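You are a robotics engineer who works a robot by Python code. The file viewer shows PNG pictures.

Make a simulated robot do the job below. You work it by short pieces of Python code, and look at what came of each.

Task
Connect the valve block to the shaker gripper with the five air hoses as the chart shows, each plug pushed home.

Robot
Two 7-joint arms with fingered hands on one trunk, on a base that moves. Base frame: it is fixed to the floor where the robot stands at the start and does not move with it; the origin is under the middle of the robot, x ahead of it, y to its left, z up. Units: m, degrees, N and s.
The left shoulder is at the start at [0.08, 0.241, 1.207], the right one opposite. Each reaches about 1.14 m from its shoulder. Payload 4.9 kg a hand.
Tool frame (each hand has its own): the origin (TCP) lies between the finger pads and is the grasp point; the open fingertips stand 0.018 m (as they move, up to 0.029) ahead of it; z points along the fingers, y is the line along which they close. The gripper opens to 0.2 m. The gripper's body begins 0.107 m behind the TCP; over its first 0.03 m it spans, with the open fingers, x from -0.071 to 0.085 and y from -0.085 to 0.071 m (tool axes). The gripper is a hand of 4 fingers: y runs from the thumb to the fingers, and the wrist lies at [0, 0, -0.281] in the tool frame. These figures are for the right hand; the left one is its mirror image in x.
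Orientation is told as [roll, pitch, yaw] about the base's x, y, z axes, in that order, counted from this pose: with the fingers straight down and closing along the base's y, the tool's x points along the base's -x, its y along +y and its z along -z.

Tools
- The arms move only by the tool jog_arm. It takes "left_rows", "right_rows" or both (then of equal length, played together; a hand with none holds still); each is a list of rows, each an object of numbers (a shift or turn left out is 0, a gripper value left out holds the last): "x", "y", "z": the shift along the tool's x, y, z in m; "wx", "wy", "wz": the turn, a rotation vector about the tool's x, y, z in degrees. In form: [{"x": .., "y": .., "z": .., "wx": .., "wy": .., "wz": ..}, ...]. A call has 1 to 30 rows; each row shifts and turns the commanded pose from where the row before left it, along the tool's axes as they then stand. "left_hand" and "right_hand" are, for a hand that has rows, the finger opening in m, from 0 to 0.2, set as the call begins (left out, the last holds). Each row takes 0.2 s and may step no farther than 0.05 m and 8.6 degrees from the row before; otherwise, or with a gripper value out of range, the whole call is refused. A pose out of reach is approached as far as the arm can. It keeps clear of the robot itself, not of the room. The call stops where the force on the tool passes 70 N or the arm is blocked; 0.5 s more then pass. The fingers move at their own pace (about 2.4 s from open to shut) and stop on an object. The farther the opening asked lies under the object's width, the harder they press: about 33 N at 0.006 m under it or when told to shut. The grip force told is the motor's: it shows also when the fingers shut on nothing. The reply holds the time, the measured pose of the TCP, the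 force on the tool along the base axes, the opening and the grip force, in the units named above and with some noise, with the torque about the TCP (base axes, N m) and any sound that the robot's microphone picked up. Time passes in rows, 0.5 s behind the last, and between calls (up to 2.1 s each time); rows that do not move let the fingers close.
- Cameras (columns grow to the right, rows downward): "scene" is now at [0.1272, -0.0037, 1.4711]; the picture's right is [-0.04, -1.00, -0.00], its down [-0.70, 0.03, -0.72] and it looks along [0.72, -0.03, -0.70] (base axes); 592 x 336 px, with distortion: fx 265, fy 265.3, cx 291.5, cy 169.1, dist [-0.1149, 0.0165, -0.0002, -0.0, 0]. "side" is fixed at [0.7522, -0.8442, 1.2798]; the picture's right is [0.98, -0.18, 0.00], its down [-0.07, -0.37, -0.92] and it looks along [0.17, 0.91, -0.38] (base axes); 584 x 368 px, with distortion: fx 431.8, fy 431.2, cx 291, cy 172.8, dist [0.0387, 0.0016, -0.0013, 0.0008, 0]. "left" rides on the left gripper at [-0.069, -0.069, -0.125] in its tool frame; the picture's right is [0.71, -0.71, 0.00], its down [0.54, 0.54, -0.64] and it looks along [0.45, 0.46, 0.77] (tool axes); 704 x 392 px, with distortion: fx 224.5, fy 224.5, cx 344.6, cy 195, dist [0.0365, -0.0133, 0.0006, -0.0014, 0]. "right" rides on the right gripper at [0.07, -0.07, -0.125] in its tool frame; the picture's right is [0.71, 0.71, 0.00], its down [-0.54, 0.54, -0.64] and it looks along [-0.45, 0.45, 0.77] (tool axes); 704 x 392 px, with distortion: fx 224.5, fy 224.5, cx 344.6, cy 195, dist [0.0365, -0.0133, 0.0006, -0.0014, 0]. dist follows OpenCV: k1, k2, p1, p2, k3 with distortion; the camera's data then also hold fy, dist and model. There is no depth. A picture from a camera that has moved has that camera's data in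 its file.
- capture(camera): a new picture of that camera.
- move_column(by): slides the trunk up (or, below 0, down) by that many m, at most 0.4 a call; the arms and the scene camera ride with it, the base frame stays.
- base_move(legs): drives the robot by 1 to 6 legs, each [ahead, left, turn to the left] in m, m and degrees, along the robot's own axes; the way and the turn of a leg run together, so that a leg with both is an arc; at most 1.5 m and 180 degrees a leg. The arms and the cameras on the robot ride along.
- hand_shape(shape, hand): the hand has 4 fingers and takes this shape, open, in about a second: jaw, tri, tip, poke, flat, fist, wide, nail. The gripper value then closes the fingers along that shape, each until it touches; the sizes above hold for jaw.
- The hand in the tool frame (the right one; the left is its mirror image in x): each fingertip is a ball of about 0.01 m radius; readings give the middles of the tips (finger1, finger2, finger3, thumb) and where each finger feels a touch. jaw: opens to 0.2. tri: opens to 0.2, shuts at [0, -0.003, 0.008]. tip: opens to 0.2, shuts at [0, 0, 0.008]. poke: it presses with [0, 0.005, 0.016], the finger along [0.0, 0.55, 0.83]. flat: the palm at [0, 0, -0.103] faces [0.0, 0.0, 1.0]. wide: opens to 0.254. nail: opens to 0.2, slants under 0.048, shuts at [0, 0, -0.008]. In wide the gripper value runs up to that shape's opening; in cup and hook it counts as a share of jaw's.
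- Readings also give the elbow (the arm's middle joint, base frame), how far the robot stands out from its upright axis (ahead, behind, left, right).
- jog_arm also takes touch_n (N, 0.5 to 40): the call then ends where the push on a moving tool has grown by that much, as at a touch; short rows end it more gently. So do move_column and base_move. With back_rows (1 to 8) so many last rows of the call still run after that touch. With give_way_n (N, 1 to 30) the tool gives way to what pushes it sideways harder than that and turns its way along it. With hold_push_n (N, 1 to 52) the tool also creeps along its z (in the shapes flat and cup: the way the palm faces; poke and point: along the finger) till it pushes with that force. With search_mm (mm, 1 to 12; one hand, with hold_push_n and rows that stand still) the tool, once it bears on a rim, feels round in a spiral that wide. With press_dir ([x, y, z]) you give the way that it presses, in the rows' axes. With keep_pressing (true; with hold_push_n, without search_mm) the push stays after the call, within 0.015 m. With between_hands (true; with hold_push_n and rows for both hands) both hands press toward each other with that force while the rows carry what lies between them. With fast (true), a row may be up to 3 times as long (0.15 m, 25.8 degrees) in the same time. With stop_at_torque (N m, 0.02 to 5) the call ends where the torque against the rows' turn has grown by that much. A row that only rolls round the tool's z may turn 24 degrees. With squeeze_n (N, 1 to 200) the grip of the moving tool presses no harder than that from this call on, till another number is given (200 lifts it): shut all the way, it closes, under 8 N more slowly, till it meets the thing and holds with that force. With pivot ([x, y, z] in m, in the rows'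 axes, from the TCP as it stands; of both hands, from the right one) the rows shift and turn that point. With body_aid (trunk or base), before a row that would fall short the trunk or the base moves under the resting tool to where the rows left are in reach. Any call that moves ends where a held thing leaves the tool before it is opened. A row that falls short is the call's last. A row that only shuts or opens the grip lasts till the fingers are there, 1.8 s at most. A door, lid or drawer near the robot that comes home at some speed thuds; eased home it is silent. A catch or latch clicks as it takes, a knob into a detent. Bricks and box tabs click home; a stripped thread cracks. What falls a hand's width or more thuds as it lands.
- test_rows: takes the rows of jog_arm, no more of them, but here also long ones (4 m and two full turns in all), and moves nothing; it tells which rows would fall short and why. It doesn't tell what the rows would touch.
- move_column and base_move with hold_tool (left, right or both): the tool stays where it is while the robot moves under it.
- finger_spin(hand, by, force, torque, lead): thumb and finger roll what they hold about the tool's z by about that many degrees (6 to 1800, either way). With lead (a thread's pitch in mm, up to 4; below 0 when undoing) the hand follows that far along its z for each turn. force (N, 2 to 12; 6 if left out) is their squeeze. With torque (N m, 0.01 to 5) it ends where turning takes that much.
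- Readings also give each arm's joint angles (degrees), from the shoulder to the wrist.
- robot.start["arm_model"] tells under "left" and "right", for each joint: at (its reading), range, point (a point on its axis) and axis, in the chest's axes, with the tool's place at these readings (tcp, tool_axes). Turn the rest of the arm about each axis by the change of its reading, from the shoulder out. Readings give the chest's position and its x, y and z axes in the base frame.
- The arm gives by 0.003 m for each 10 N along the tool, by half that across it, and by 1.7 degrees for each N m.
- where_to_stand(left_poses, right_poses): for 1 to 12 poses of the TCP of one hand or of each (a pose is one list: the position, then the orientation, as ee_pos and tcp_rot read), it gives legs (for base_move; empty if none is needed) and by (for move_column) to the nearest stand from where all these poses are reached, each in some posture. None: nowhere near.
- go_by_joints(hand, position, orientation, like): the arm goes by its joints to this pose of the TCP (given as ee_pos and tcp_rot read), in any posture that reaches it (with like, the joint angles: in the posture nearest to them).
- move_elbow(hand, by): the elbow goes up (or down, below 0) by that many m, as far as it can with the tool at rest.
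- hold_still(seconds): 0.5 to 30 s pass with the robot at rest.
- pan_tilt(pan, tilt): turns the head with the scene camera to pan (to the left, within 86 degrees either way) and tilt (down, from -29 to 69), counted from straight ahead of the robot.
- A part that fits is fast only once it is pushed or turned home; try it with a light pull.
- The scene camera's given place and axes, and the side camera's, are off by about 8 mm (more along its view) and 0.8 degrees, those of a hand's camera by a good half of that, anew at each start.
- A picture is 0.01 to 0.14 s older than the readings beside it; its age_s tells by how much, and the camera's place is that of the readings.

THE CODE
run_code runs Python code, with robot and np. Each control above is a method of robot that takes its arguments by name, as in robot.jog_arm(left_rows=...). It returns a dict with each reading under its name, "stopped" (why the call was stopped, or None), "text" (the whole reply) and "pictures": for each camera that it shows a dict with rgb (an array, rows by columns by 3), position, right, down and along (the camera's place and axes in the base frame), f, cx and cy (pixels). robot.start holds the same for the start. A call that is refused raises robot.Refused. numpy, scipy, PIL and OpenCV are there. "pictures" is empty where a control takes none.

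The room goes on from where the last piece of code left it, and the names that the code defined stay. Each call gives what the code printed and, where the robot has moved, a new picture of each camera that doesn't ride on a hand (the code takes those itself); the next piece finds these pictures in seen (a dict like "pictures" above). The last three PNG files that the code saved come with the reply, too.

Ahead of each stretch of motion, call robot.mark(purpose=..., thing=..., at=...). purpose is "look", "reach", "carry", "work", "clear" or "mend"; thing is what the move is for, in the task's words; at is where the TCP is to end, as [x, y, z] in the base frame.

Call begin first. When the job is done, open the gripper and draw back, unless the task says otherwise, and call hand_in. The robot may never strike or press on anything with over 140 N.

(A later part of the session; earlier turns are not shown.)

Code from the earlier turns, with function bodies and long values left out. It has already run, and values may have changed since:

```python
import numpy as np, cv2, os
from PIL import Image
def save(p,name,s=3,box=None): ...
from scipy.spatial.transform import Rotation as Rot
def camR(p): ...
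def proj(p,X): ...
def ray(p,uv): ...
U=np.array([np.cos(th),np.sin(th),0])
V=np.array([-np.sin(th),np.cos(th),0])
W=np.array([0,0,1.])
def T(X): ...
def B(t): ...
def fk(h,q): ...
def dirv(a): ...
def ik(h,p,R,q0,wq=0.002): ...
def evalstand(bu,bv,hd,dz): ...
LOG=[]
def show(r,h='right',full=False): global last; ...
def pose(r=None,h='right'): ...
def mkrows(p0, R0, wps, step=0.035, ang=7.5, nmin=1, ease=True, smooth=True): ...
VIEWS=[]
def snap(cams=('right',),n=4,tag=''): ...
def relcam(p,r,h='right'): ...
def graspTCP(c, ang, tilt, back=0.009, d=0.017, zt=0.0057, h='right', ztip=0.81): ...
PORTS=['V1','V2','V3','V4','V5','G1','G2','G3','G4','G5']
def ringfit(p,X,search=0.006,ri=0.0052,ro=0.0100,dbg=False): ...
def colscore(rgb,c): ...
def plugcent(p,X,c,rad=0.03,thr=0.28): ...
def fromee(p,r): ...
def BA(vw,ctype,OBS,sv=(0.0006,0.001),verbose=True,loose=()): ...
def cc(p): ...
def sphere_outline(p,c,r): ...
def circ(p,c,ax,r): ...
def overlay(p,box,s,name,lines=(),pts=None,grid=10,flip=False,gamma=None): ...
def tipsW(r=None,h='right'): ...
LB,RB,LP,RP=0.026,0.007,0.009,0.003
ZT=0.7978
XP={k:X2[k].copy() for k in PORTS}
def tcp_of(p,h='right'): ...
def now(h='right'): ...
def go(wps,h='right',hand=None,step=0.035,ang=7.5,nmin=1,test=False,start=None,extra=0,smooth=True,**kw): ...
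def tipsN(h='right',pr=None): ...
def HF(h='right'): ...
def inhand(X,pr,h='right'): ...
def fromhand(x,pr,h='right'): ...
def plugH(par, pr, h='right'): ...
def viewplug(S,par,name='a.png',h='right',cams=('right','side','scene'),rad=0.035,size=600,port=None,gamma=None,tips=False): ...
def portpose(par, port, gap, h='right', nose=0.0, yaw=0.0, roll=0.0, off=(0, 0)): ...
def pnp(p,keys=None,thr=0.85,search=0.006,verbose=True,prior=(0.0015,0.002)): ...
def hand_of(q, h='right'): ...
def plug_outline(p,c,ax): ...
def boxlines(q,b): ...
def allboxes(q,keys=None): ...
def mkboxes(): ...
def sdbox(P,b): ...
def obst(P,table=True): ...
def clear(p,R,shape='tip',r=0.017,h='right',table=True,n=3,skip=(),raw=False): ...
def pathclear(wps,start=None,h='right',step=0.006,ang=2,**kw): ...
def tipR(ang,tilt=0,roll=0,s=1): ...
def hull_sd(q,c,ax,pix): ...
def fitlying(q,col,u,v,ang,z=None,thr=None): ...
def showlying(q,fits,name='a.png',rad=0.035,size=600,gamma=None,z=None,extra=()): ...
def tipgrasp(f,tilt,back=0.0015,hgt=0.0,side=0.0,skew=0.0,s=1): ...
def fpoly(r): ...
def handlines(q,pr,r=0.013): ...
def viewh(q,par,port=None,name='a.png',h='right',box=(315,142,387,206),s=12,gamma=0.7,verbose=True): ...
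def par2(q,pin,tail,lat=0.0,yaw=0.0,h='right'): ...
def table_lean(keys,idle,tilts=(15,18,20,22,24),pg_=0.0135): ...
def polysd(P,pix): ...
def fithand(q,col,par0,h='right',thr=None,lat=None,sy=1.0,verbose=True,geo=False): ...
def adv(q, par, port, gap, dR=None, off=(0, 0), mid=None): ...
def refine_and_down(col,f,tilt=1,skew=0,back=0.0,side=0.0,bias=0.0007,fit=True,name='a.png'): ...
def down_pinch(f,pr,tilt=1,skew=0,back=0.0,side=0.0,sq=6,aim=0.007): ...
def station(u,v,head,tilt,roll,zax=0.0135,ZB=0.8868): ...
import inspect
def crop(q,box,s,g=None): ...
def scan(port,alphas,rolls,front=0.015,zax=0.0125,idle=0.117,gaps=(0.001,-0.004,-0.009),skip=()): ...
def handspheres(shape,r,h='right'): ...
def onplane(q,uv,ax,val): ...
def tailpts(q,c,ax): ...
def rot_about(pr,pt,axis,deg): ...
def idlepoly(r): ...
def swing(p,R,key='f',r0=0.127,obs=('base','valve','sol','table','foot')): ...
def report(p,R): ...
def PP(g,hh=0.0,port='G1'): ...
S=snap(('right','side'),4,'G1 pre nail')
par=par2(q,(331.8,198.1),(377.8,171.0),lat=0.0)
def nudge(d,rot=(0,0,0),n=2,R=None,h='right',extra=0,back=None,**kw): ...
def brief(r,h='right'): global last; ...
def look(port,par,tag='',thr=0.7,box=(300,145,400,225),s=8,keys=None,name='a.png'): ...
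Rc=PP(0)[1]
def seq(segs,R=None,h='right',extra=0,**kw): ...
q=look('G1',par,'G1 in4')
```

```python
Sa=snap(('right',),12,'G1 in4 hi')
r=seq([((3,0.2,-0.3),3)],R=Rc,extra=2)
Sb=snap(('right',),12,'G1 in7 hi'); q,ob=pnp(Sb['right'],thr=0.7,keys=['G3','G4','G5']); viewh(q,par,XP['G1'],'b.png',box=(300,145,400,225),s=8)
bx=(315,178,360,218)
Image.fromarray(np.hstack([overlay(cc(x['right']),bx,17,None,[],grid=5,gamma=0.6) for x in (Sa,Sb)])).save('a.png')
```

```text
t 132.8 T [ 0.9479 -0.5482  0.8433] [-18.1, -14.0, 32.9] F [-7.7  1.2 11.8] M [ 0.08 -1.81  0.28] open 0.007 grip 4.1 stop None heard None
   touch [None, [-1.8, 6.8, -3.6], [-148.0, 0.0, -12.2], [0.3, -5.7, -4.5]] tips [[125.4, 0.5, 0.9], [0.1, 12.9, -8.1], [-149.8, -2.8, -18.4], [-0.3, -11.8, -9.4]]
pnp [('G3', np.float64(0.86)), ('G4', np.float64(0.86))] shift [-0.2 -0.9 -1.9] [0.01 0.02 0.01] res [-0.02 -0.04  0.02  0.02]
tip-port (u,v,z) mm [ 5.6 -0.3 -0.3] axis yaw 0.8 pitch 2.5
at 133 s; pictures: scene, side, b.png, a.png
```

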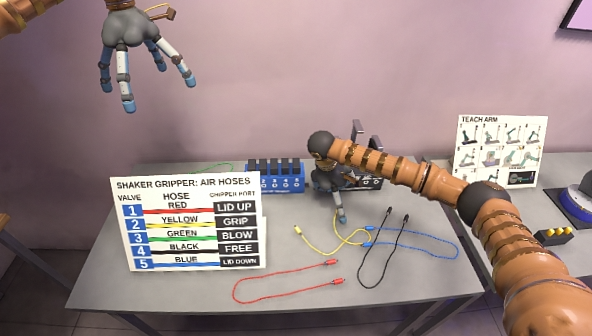

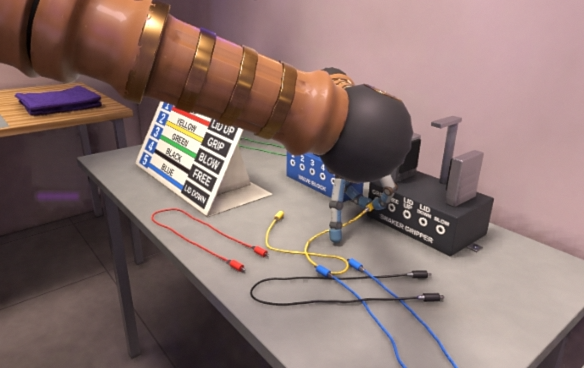

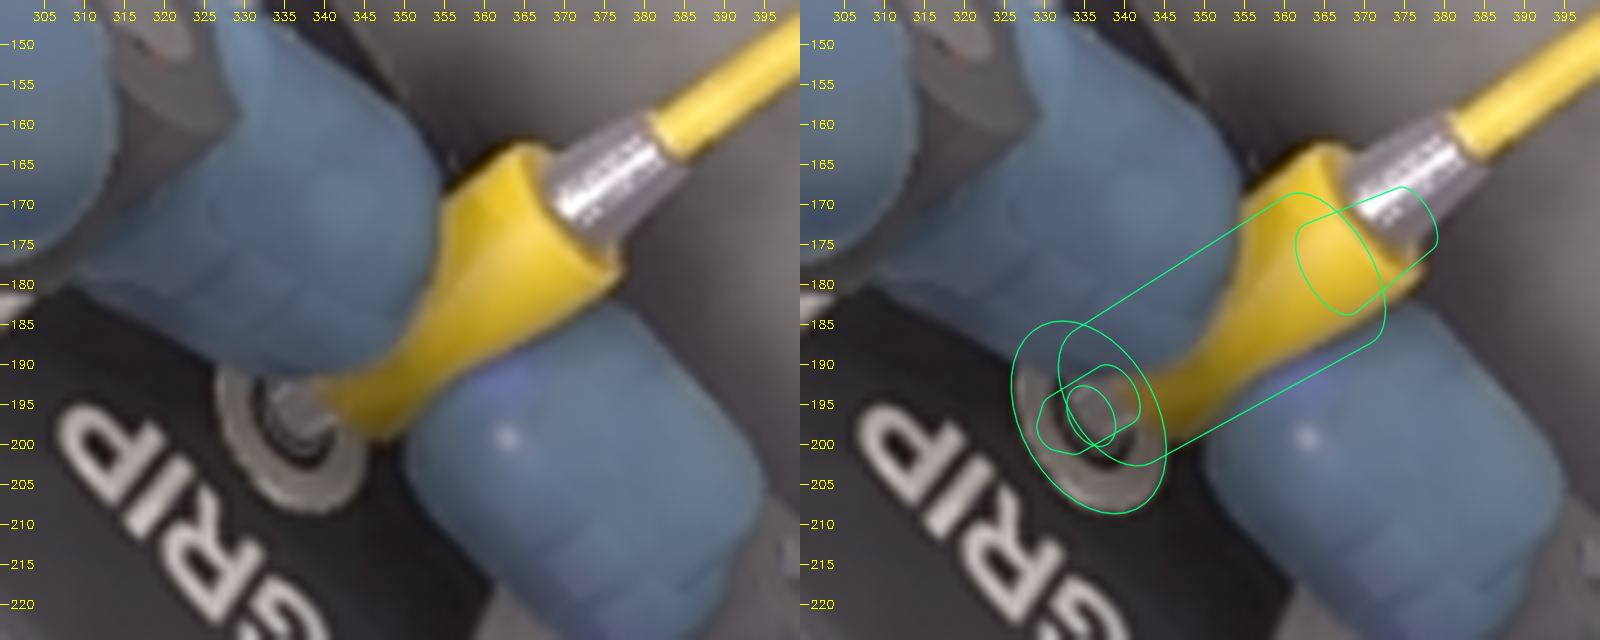

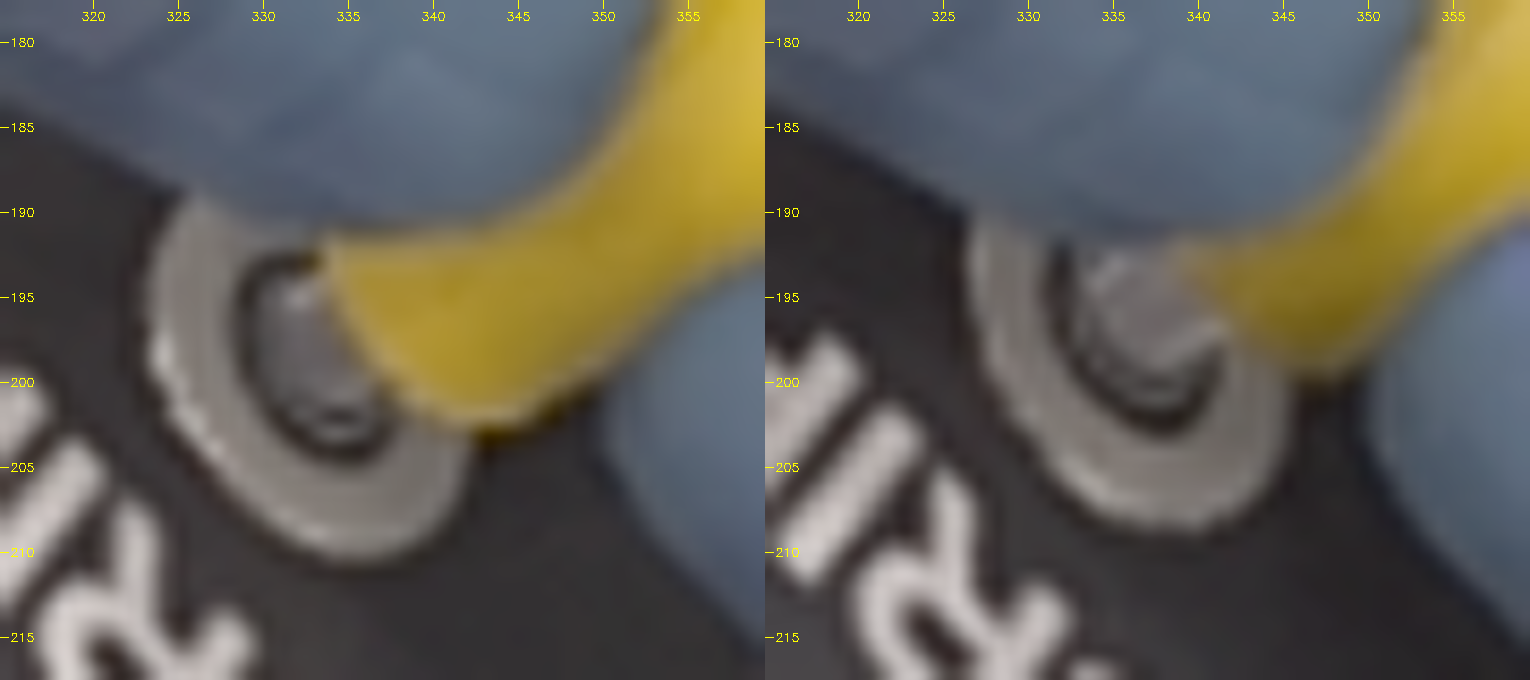

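```python
def faceview(q,X,half=0.013,s=16000,g=0.6):
    ax=np.arange(-int(half*s),int(half*s))/s; A,Bb=np.meshgrid(ax,ax)
    Pp=X+A[...,None]*(-V)+Bb[...,None]*(-W); uv=proj(q,Pp.reshape(-1,3)).reshape(len(ax),len(ax),2).astype(np.float32)
    im=cv2.remap(q['rgb'],uv[...,0],uv[...,1],cv2.INTER_LANCZOS4); im=(255*(im/255.)**g).astype(np.uint8)
    return im
cand=[]
for i,v_ in enumerate(VIEWS):
    if v_['cam']!='right': continue
    qq=cc(v_)
    for k in PORTS:
        Y=(XP[k]-qq['position'])@camR(qq); uv=proj(qq,XP[k])[0]
        if Y[2]>0.03 and 15<uv[0]<690 and 15<uv[1]<380 and np.hypot(Y[0],Y[1])/Y[2]<1.9:
            J=proj(qq,np.array([XP[k]+0.001*V,XP[k]+0.001*W]))-uv
            cand.append((np.sqrt(abs(np.linalg.det(J))),i,k))
cand.sort(reverse=True); tiles=[]; seenk=set()
for sc,i,k in cand[:80]:
    qq=cc(VIEWS[i]); uv,s_=ringfit(qq,XP[k],search=0.004)
    d=T(XP[k]-qq['position']); d/=np.linalg.norm(d); key=tuple(np.round(d*5))
    if s_<0.85 or key in seenk: continue
    seenk.add(key)
    o=qq['position']; dd=ray(qq,uv); Xc=o+dd*((XP[k]-o)@U)/(dd@U)
    im=faceview(qq,Xc,s=14000); cv2.putText(im,'%d %s %.2f %s'%(i,k,sc,np.round(d,2)),(2,14),0,0.45,(255,255,0),1); tiles.append(im)
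    if len(tiles)==8: break
while len(tiles)<8: tiles.append(tiles[0]*0)
Image.fromarray(np.vstack([np.hstack(tiles[:4]),np.hstack(tiles[4:])])).save('a.png')
qa=pnp(Sa['right'],thr=0.7,keys=['G3','G4','G5'])[0]
Image.fromarray(np.hstack([faceview(x,XP['G1'],half=0.015,s=24000) for x in (qa,q)])).save('b.png')
```

```text
pnp [('G3', np.float64(0.89)), ('G4', np.float64(0.89))] shift [ 1.2  0.1 -0.6] [-0.01  0.01 -0.02] res [ 0.   -0.04 -0.    0.04]
at 133 s; pictures: a.png, b.png
```

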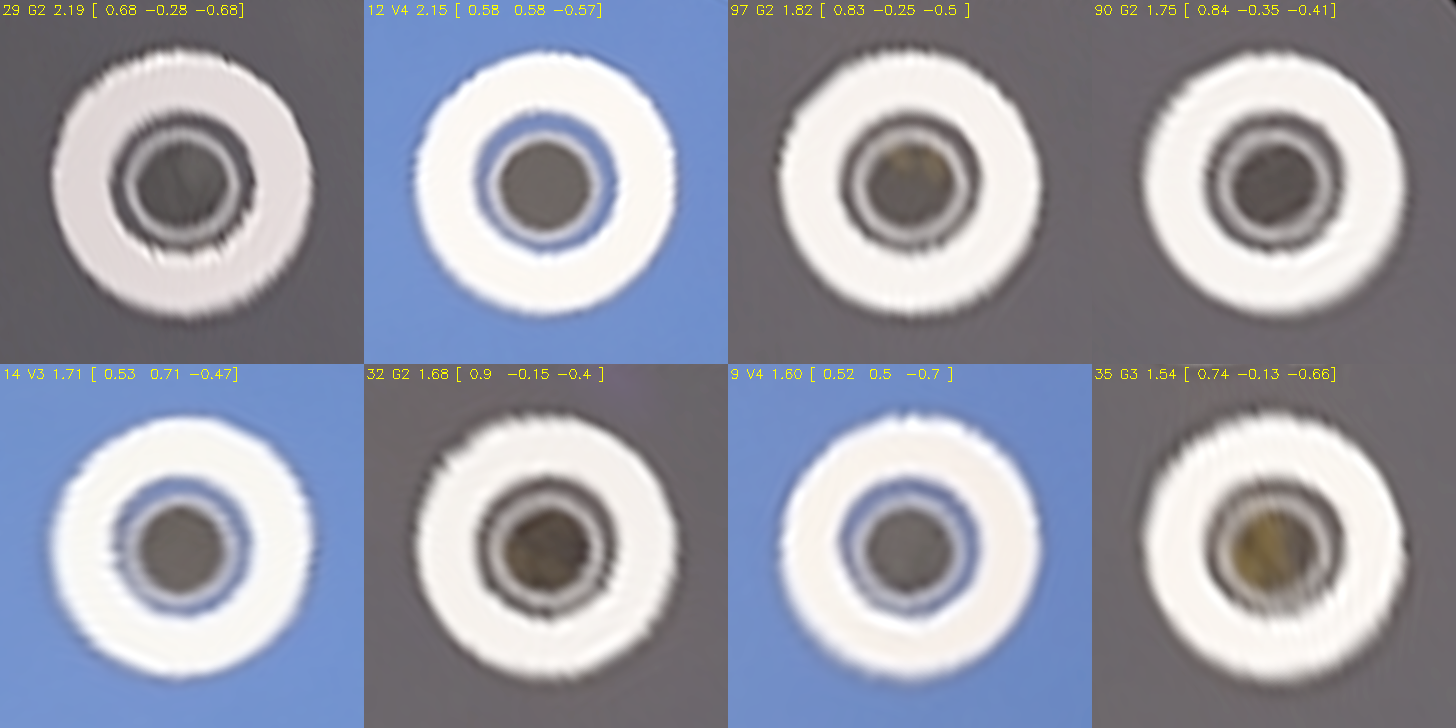

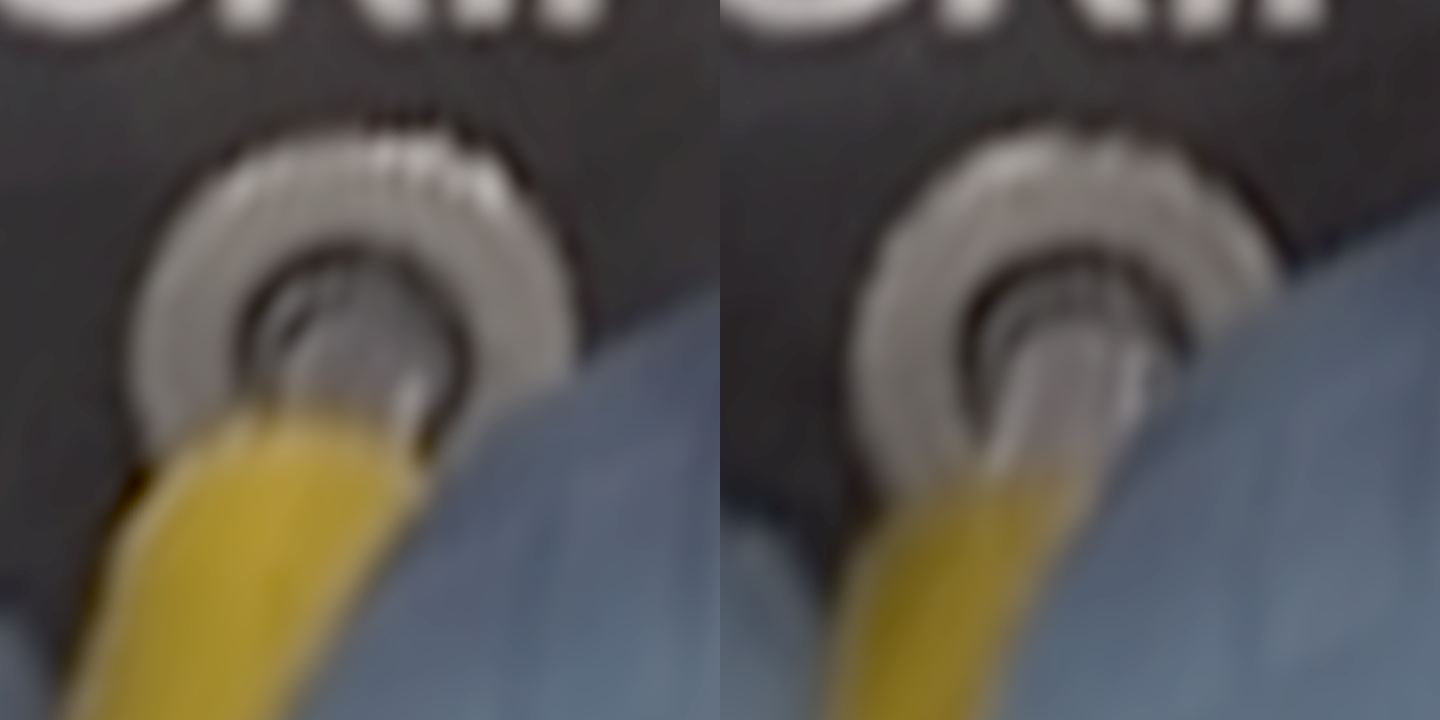

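```python
def edgefit(q,col,par0,lat=0.0,syaw=1.5,geo=(0.026,0.007),h='right',box=(318,150,392,210),verbose=True,free_geo=False):
    # fit the body's silhouette; finger pixels count as unknown
    pr=hand_of(q,h); xs,ys=np.meshgrid(np.arange(box[0],box[2]),np.arange(box[1],box[3])); pix=np.c_[xs.ravel(),ys.ravel()].astype(float)
    rgb=q['rgb'][ys,xs].reshape(-1,3).astype(float)
    return pr,pix,rgb
for nm,qq,pin,tail in (('a',qa,(334.0,198.2),(379.8,169.8)),('b',q,(337.3,196.0),(383.2,161.3))):
    pp_=par2(qq,pin,tail,lat=0.0)
    viewh(qq,pp_,XP['G1'],nm+'.png',box=(318,150,392,212),s=11,gamma=0.6)
```

```text
len 42.8 par [10.3  0.   2. ] [ 0.  -9.8]
tip-port (u,v,z) mm [-1.3 -0.1  1.7] axis yaw 1.6 pitch 4.6
len 42.4 par [6.7 0.  1.3] [ 0.  -1.3]
tip-port (u,v,z) mm [-0.9  0.   0.8] axis yaw 4.1 pitch 12.7
at 133 s; pictures: a.png, b.png
```

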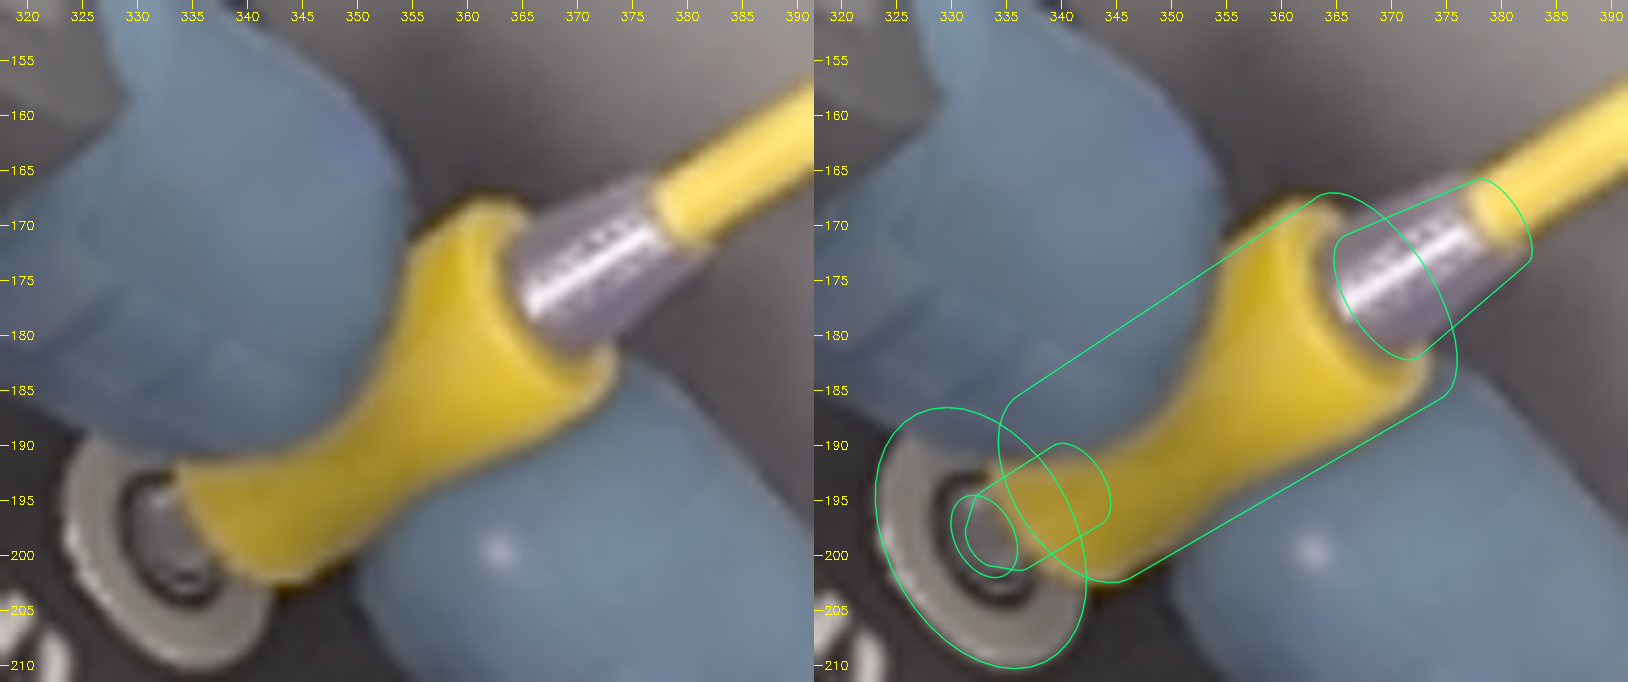

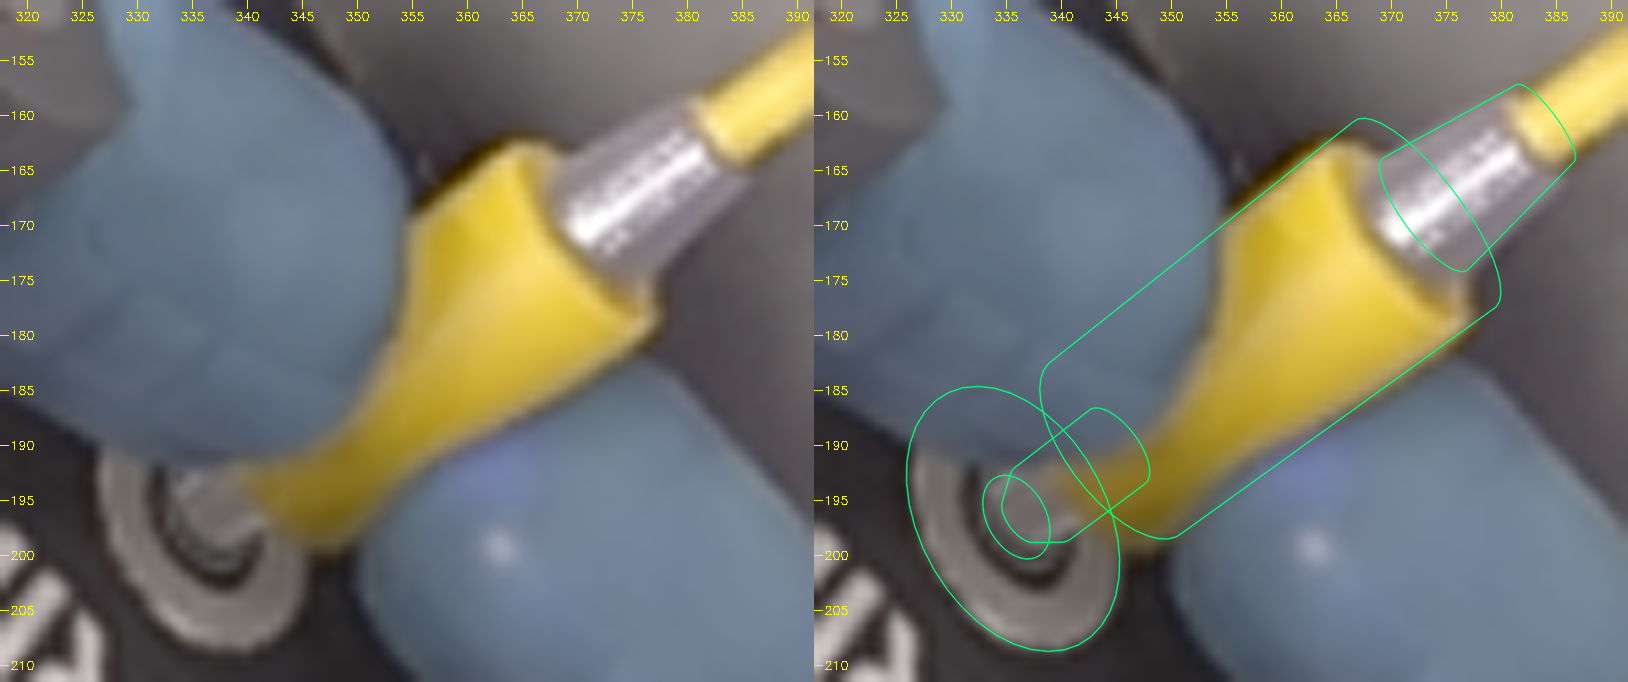

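```python
def vi(tag,cam='right'): return [i for i,v_ in enumerate(VIEWS) if v_['cam']==cam and v_['tag']==tag][-1]
def plugview(q,f,z=None,half=(0.032,0.014),s=20000,g=0.7):
    # picture on the plane through the plug's axis that faces the camera
    c=B([f[0],f[1],ZT+RB if z is None else z]); ax=dirv(f[2]); d=c-q['position']; n=np.cross(ax,d); n/=np.linalg.norm(n)
    a=np.arange(-int(half[0]*s),int(half[0]*s))/s; b=np.arange(-int(half[1]*s),int(half[1]*s))/s; A,Bb=np.meshgrid(a,b)
    uv=proj(q,(c+A[...,None]*ax+Bb[...,None]*n).reshape(-1,3)).reshape(len(b),len(a),2).astype(np.float32)
    im=cv2.remap(q['rgb'],uv[...,0],uv[...,1],cv2.INTER_LANCZOS4); im=(255*(im/255.)**g).astype(np.uint8)
    for k in range(-30,31,2): x=int((k/1000+half[0])*s); cv2.line(im,(x,0),(x,14 if k%10==0 else 6),(0,255,0),1)
    for k in range(-12,13,1): y=int((k/1000+half[1])*s); cv2.line(im,(0,y),(14 if k%5==0 else 6,y),(0,255,0),1)
    cv2.putText(im,'ang %.0f dist %.3f'%(np.degrees(np.arccos(d@ax/np.linalg.norm(d))),np.linalg.norm(d)),(30,40),0,0.6,(255,255,0),1)
    return im
tl=[]
for tag,col,f in [('stroke end','r',(0.6755,-0.4976,-80)),('straddle','y',(0.792,-0.418,14)),('idle test','y',(0.792,-0.418,14)),('nail 24','r',(0.6755,-0.4976,-80))]:
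    qq=cc(VIEWS[vi(tag)])
    try:
        ff=fitlying(qq,col,*f); print(tag,np.round(ff,4)); tl.append(plugview(qq,ff,s=12000))
    except Exception as e: print(tag,e)
while len(tl)<4: tl.append(tl[0]*0)
Image.fromarray(np.vstack([np.hstack(tl[:2]),np.hstack(tl[2:4])])).save('a.png')
```

```text
stroke end [  0.6757  -0.4955 -80.193 ]
straddle [ 0.7907 -0.4195 15.4388]
idle test [ 0.7929 -0.4132 21.6295]
nail 24 [  0.6755  -0.4976 -80.    ]
at 133 s; pictures: a.png
```

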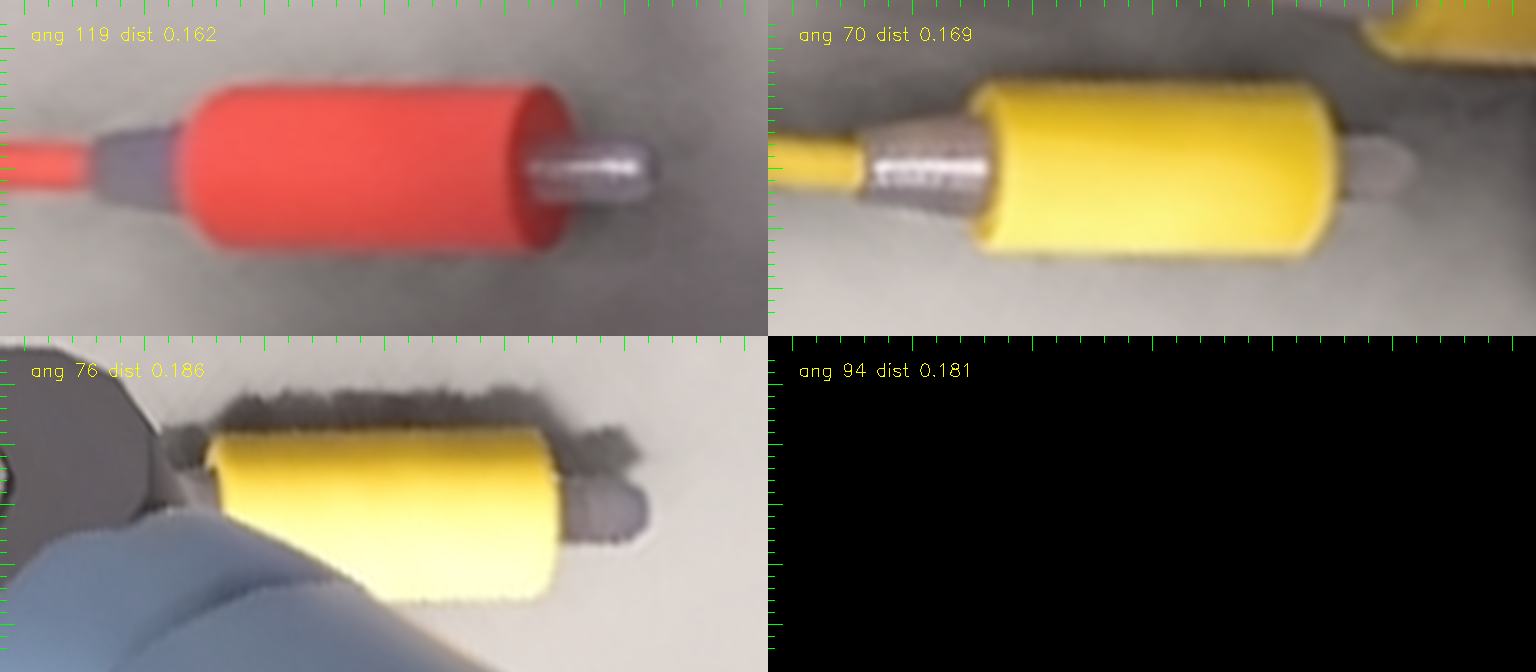

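```python
r=robot.jog_arm(right_rows=[dict(x=0.0)]*5,squeeze_n=12); brief(r)
par=par2(q,(336.6,196.5),(383.2,161.3),lat=0.0)
Sc=snap(('right',),8,'G1 sq12'); q,ob=pnp(Sc['right'],thr=0.7,keys=['G3','G4','G5']); viewh(q,par,XP['G1'],'a.png',box=(318,150,392,212),s=11,gamma=0.6)
```

```text
t 134.1 T [ 0.948  -0.5482  0.8431] [-18.1, -14.0, 32.9] F [-7.7  1.1 11.5] M [ 0.13 -1.84  0.18] open 0.0068 grip 12.1 stop None heard None
   touch [[125.2, 6.4, 11.4], [-1.9, 6.4, -1.3], [-148.1, 0.5, -11.5], [-0.3, -5.1, -5.1]] tips [[117.3, 0.1, 5.7], [0.1, 12.9, -8.1], [-149.8, -2.8, -18.4], [-0.3, -11.8, -9.4]]
len 43.1 par [7.4 0.  1.2] [ 0.  -1.4]
pnp [('G3', np.float64(0.86)), ('G4', np.float64(0.86))] shift [-0.2 -1.  -2. ] [0.01 0.02 0.02] res [-0.02 -0.04  0.02  0.02]
tip-port (u,v,z) mm [0.  0.1 0.7] axis yaw 4.1 pitch 12.7
at 134 s; pictures: scene, side, a.png
```

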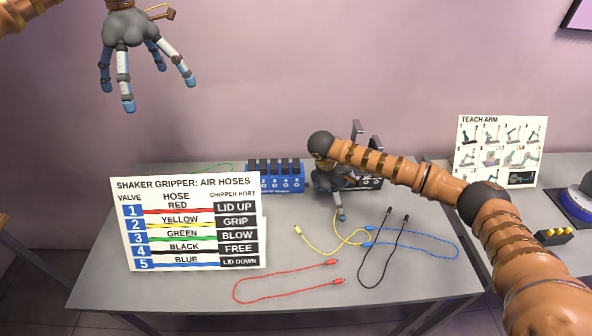

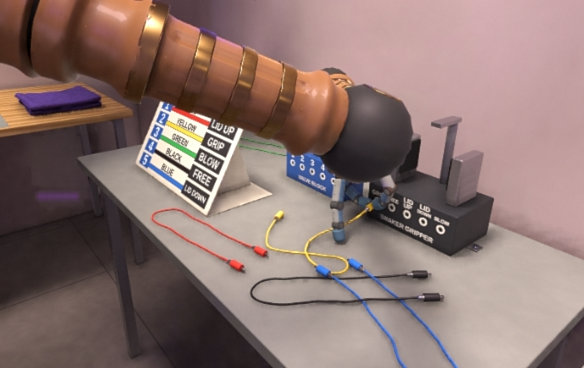

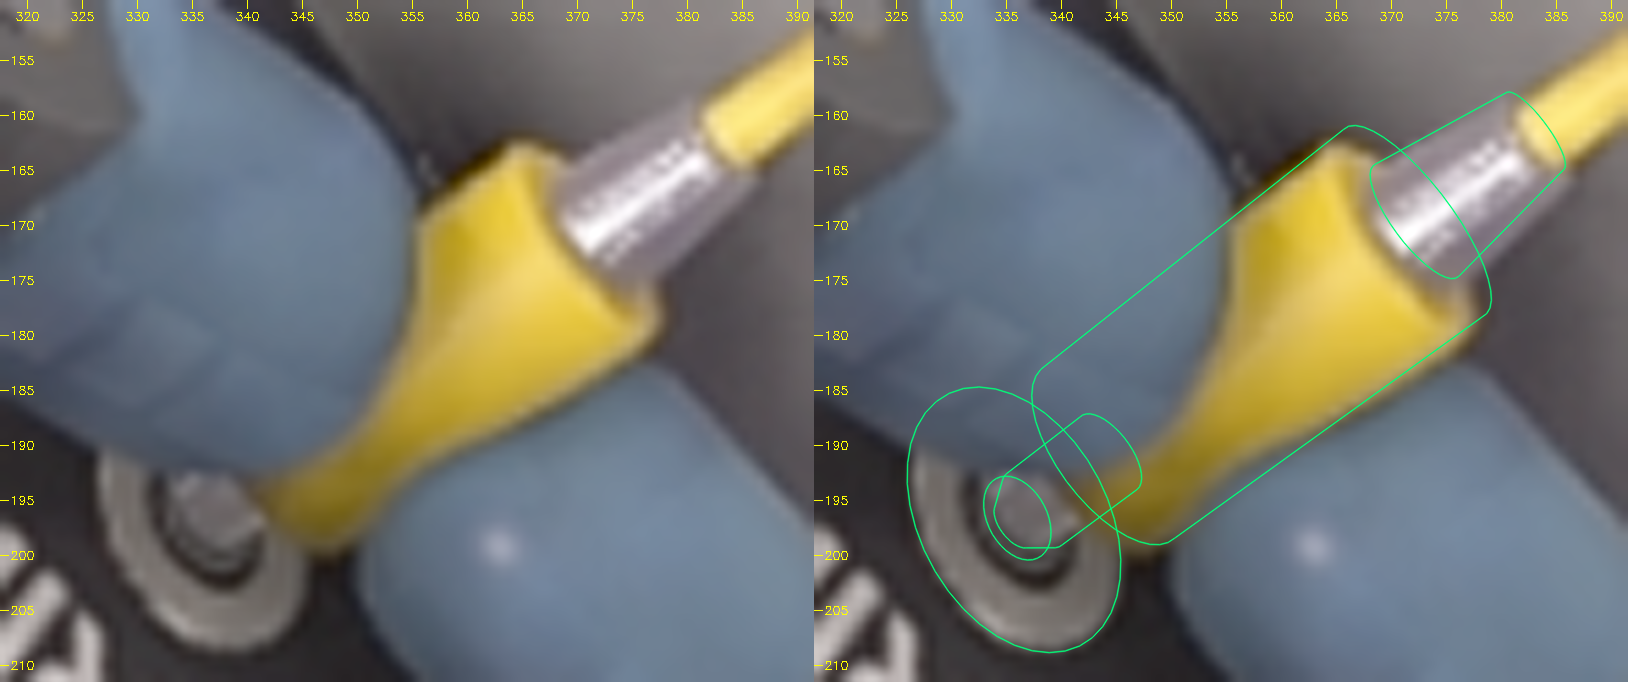

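```python
r=seq([((3,0.1,0.6),3)],R=Rc,extra=3)
Sc=snap(('right',),8,'G1 push12'); q,ob=pnp(Sc['right'],thr=0.7,keys=['G3','G4','G5']); viewh(q,par,XP['G1'],'a.png',box=(318,150,392,212),s=11,gamma=0.6)
Image.fromarray(faceview(q,XP['G1'],half=0.015,s=24000)).save('b.png')
```

```text
t 135.4 T [ 0.9499 -0.548   0.8438] [-18.1, -13.9, 32.8] F [-12.2   0.4  11. ] M [ 0.11 -1.86  0.16] open 0.0061 grip 12.0 stop None heard None
   touch [None, [-2.0, 6.6, -1.5], [-148.7, 0.0, -10.5], [-0.6, -4.4, -5.8]] tips [[114.5, 0.1, 6.3], [1.3, 13.5, -7.8], [-149.8, -2.8, -18.4], [-0.3, -11.8, -9.4]]
pnp [('G3', np.float64(0.87)), ('G4', np.float64(0.87))] shift [ 0.4 -0.8 -2.4] [ 0.    0.03 -0.01] res [-0.01 -0.07  0.01  0.05]
tip-port (u,v,z) mm [1.5 0.1 1.2] axis yaw 4.0 pitch 12.5
at 135 s; pictures: scene, side, a.png, b.png
```

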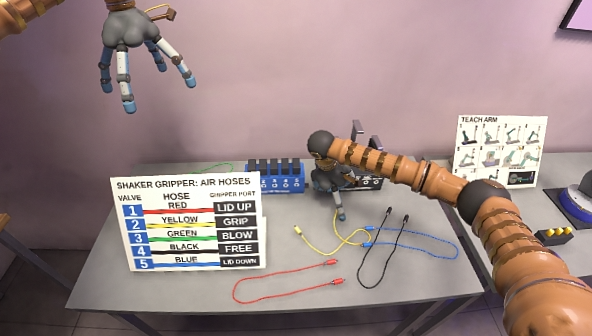

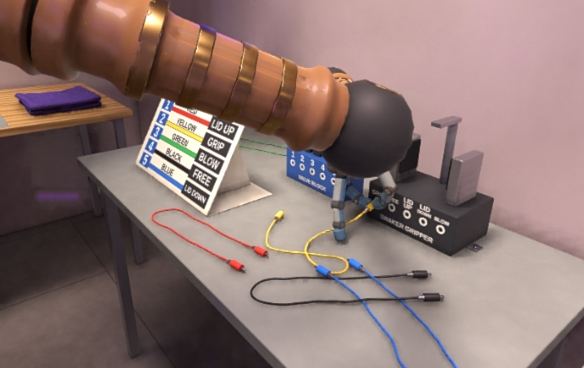

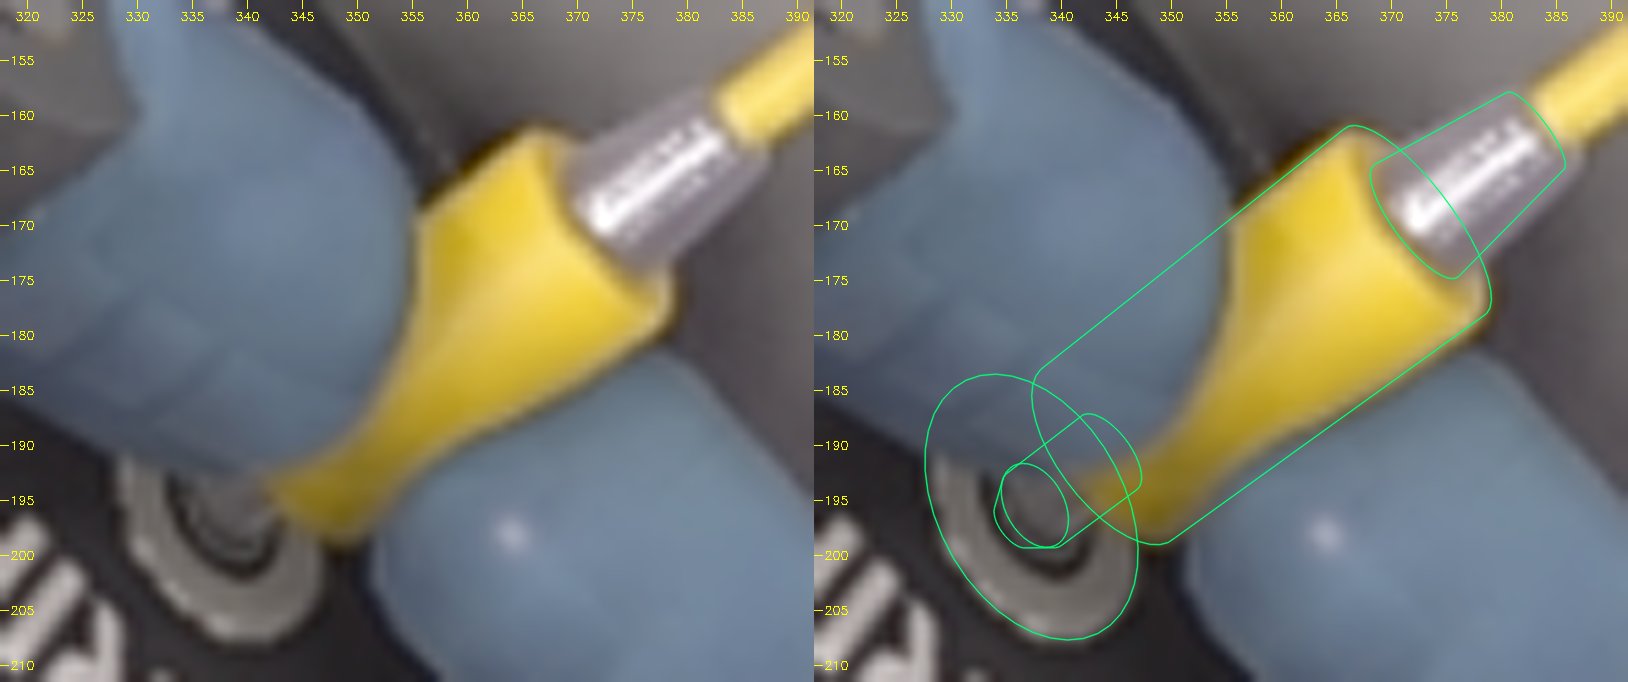

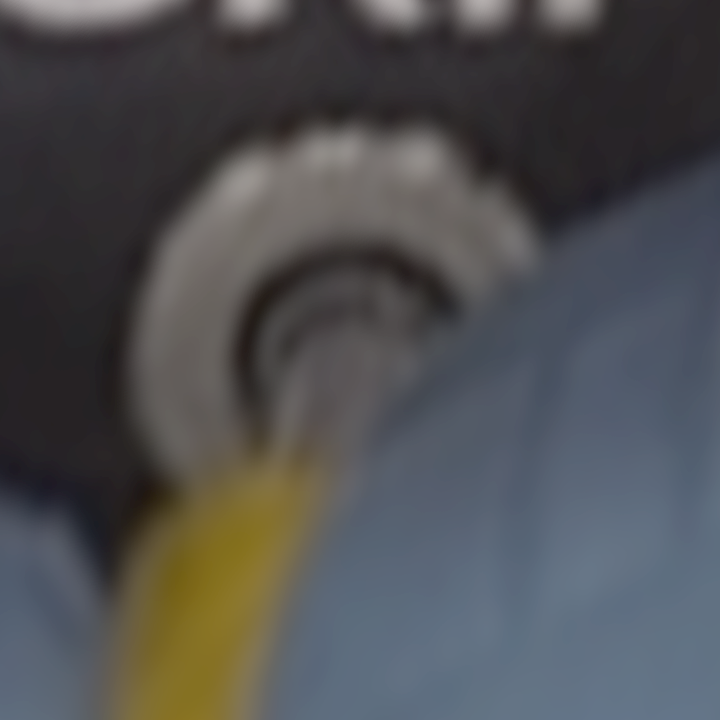

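```python
pd=[float(x) for x in Rc.T@U]
r=robot.jog_arm(right_rows=[dict(x=0.0)]*3,hold_push_n=13,search_mm=2.5,press_dir=pd); brief(r)
Sc=snap(('right',),8,'G1 search'); q,ob=pnp(Sc['right'],thr=0.7,keys=['G3','G4','G5']); viewh(q,par,XP['G1'],'a.png',box=(318,150,392,212),s=11,gamma=0.6)
Image.fromarray(faceview(q,XP['G1'],half=0.015,s=24000)).save('b.png')
print(r['text'][-700:])
```

```text
t 142.0 T [ 0.9515 -0.5437  0.8518] [-18.2, -11.9, 32.2] F [-6.1  1.7  4.7] M [ 0.1  -1.12 -0.08] open 0.0061 grip 12.3 stop None heard None
   touch [None, [-1.1, 5.5, -0.6], [-146.1, -0.4, -8.4], [-0.9, -6.9, -0.7]] tips [[114.5, 0.1, 6.3], [-1.0, 12.8, -9.1], [-146.4, -3.0, -14.9], [0.4, -13.6, -6.7]]
   > the right tool went since the first touch: [0.0002, 0.0045, 0.0082]
pnp [('G3', np.float64(0.91)), ('G4', np.float64(0.9))] shift [ 0.9 -1.  -2.2] [-0.01  0.02  0.02] res [-0.06 -0.04  0.05  0.03]
tip-port (u,v,z) mm [3.9 4.  9. ] axis yaw 3.4 pitch 10.6
01, 0.0128, -0.0091], [-0.1464, -0.003, -0.0149], [0.0004, -0.0136, -0.0067]]
right_touch: [-, [-0.0011, 0.0055, -0.0006], [-0.1461, -0.0004, -0.0084], [-0.0009, -0.0069, -0.0007]]
right_joint angles: [31.8, 68.2, -90.7, 86.7, 47.7, -95.2, -36.8]
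right_elbow: [0.9202, -0.3883, 1.1451]
right joints allow a turn about the tool's z of: [250.0, -140.0]
the right tool went since the first touch: [0.0002, 0.0045, 0.0082]
trunk travel left (down, up): [-0.33, 0.51]
robot x, y, heading: [0.3141, -0.2328, 28.6]
stands out: [0.94, 0.3, 0.6, 0.508]
chest position: [0.3198, -0.231, 1.3112]
chest axes: [[0.878, 0.4787, -0.0046], [-0.4787, 0.878, -0.001], [0.0036, 0.003, 1.0]]
head pan, tilt: [-2.1, 43.8]
at 142 s; pictures: scene, side, a.png, b.png
```

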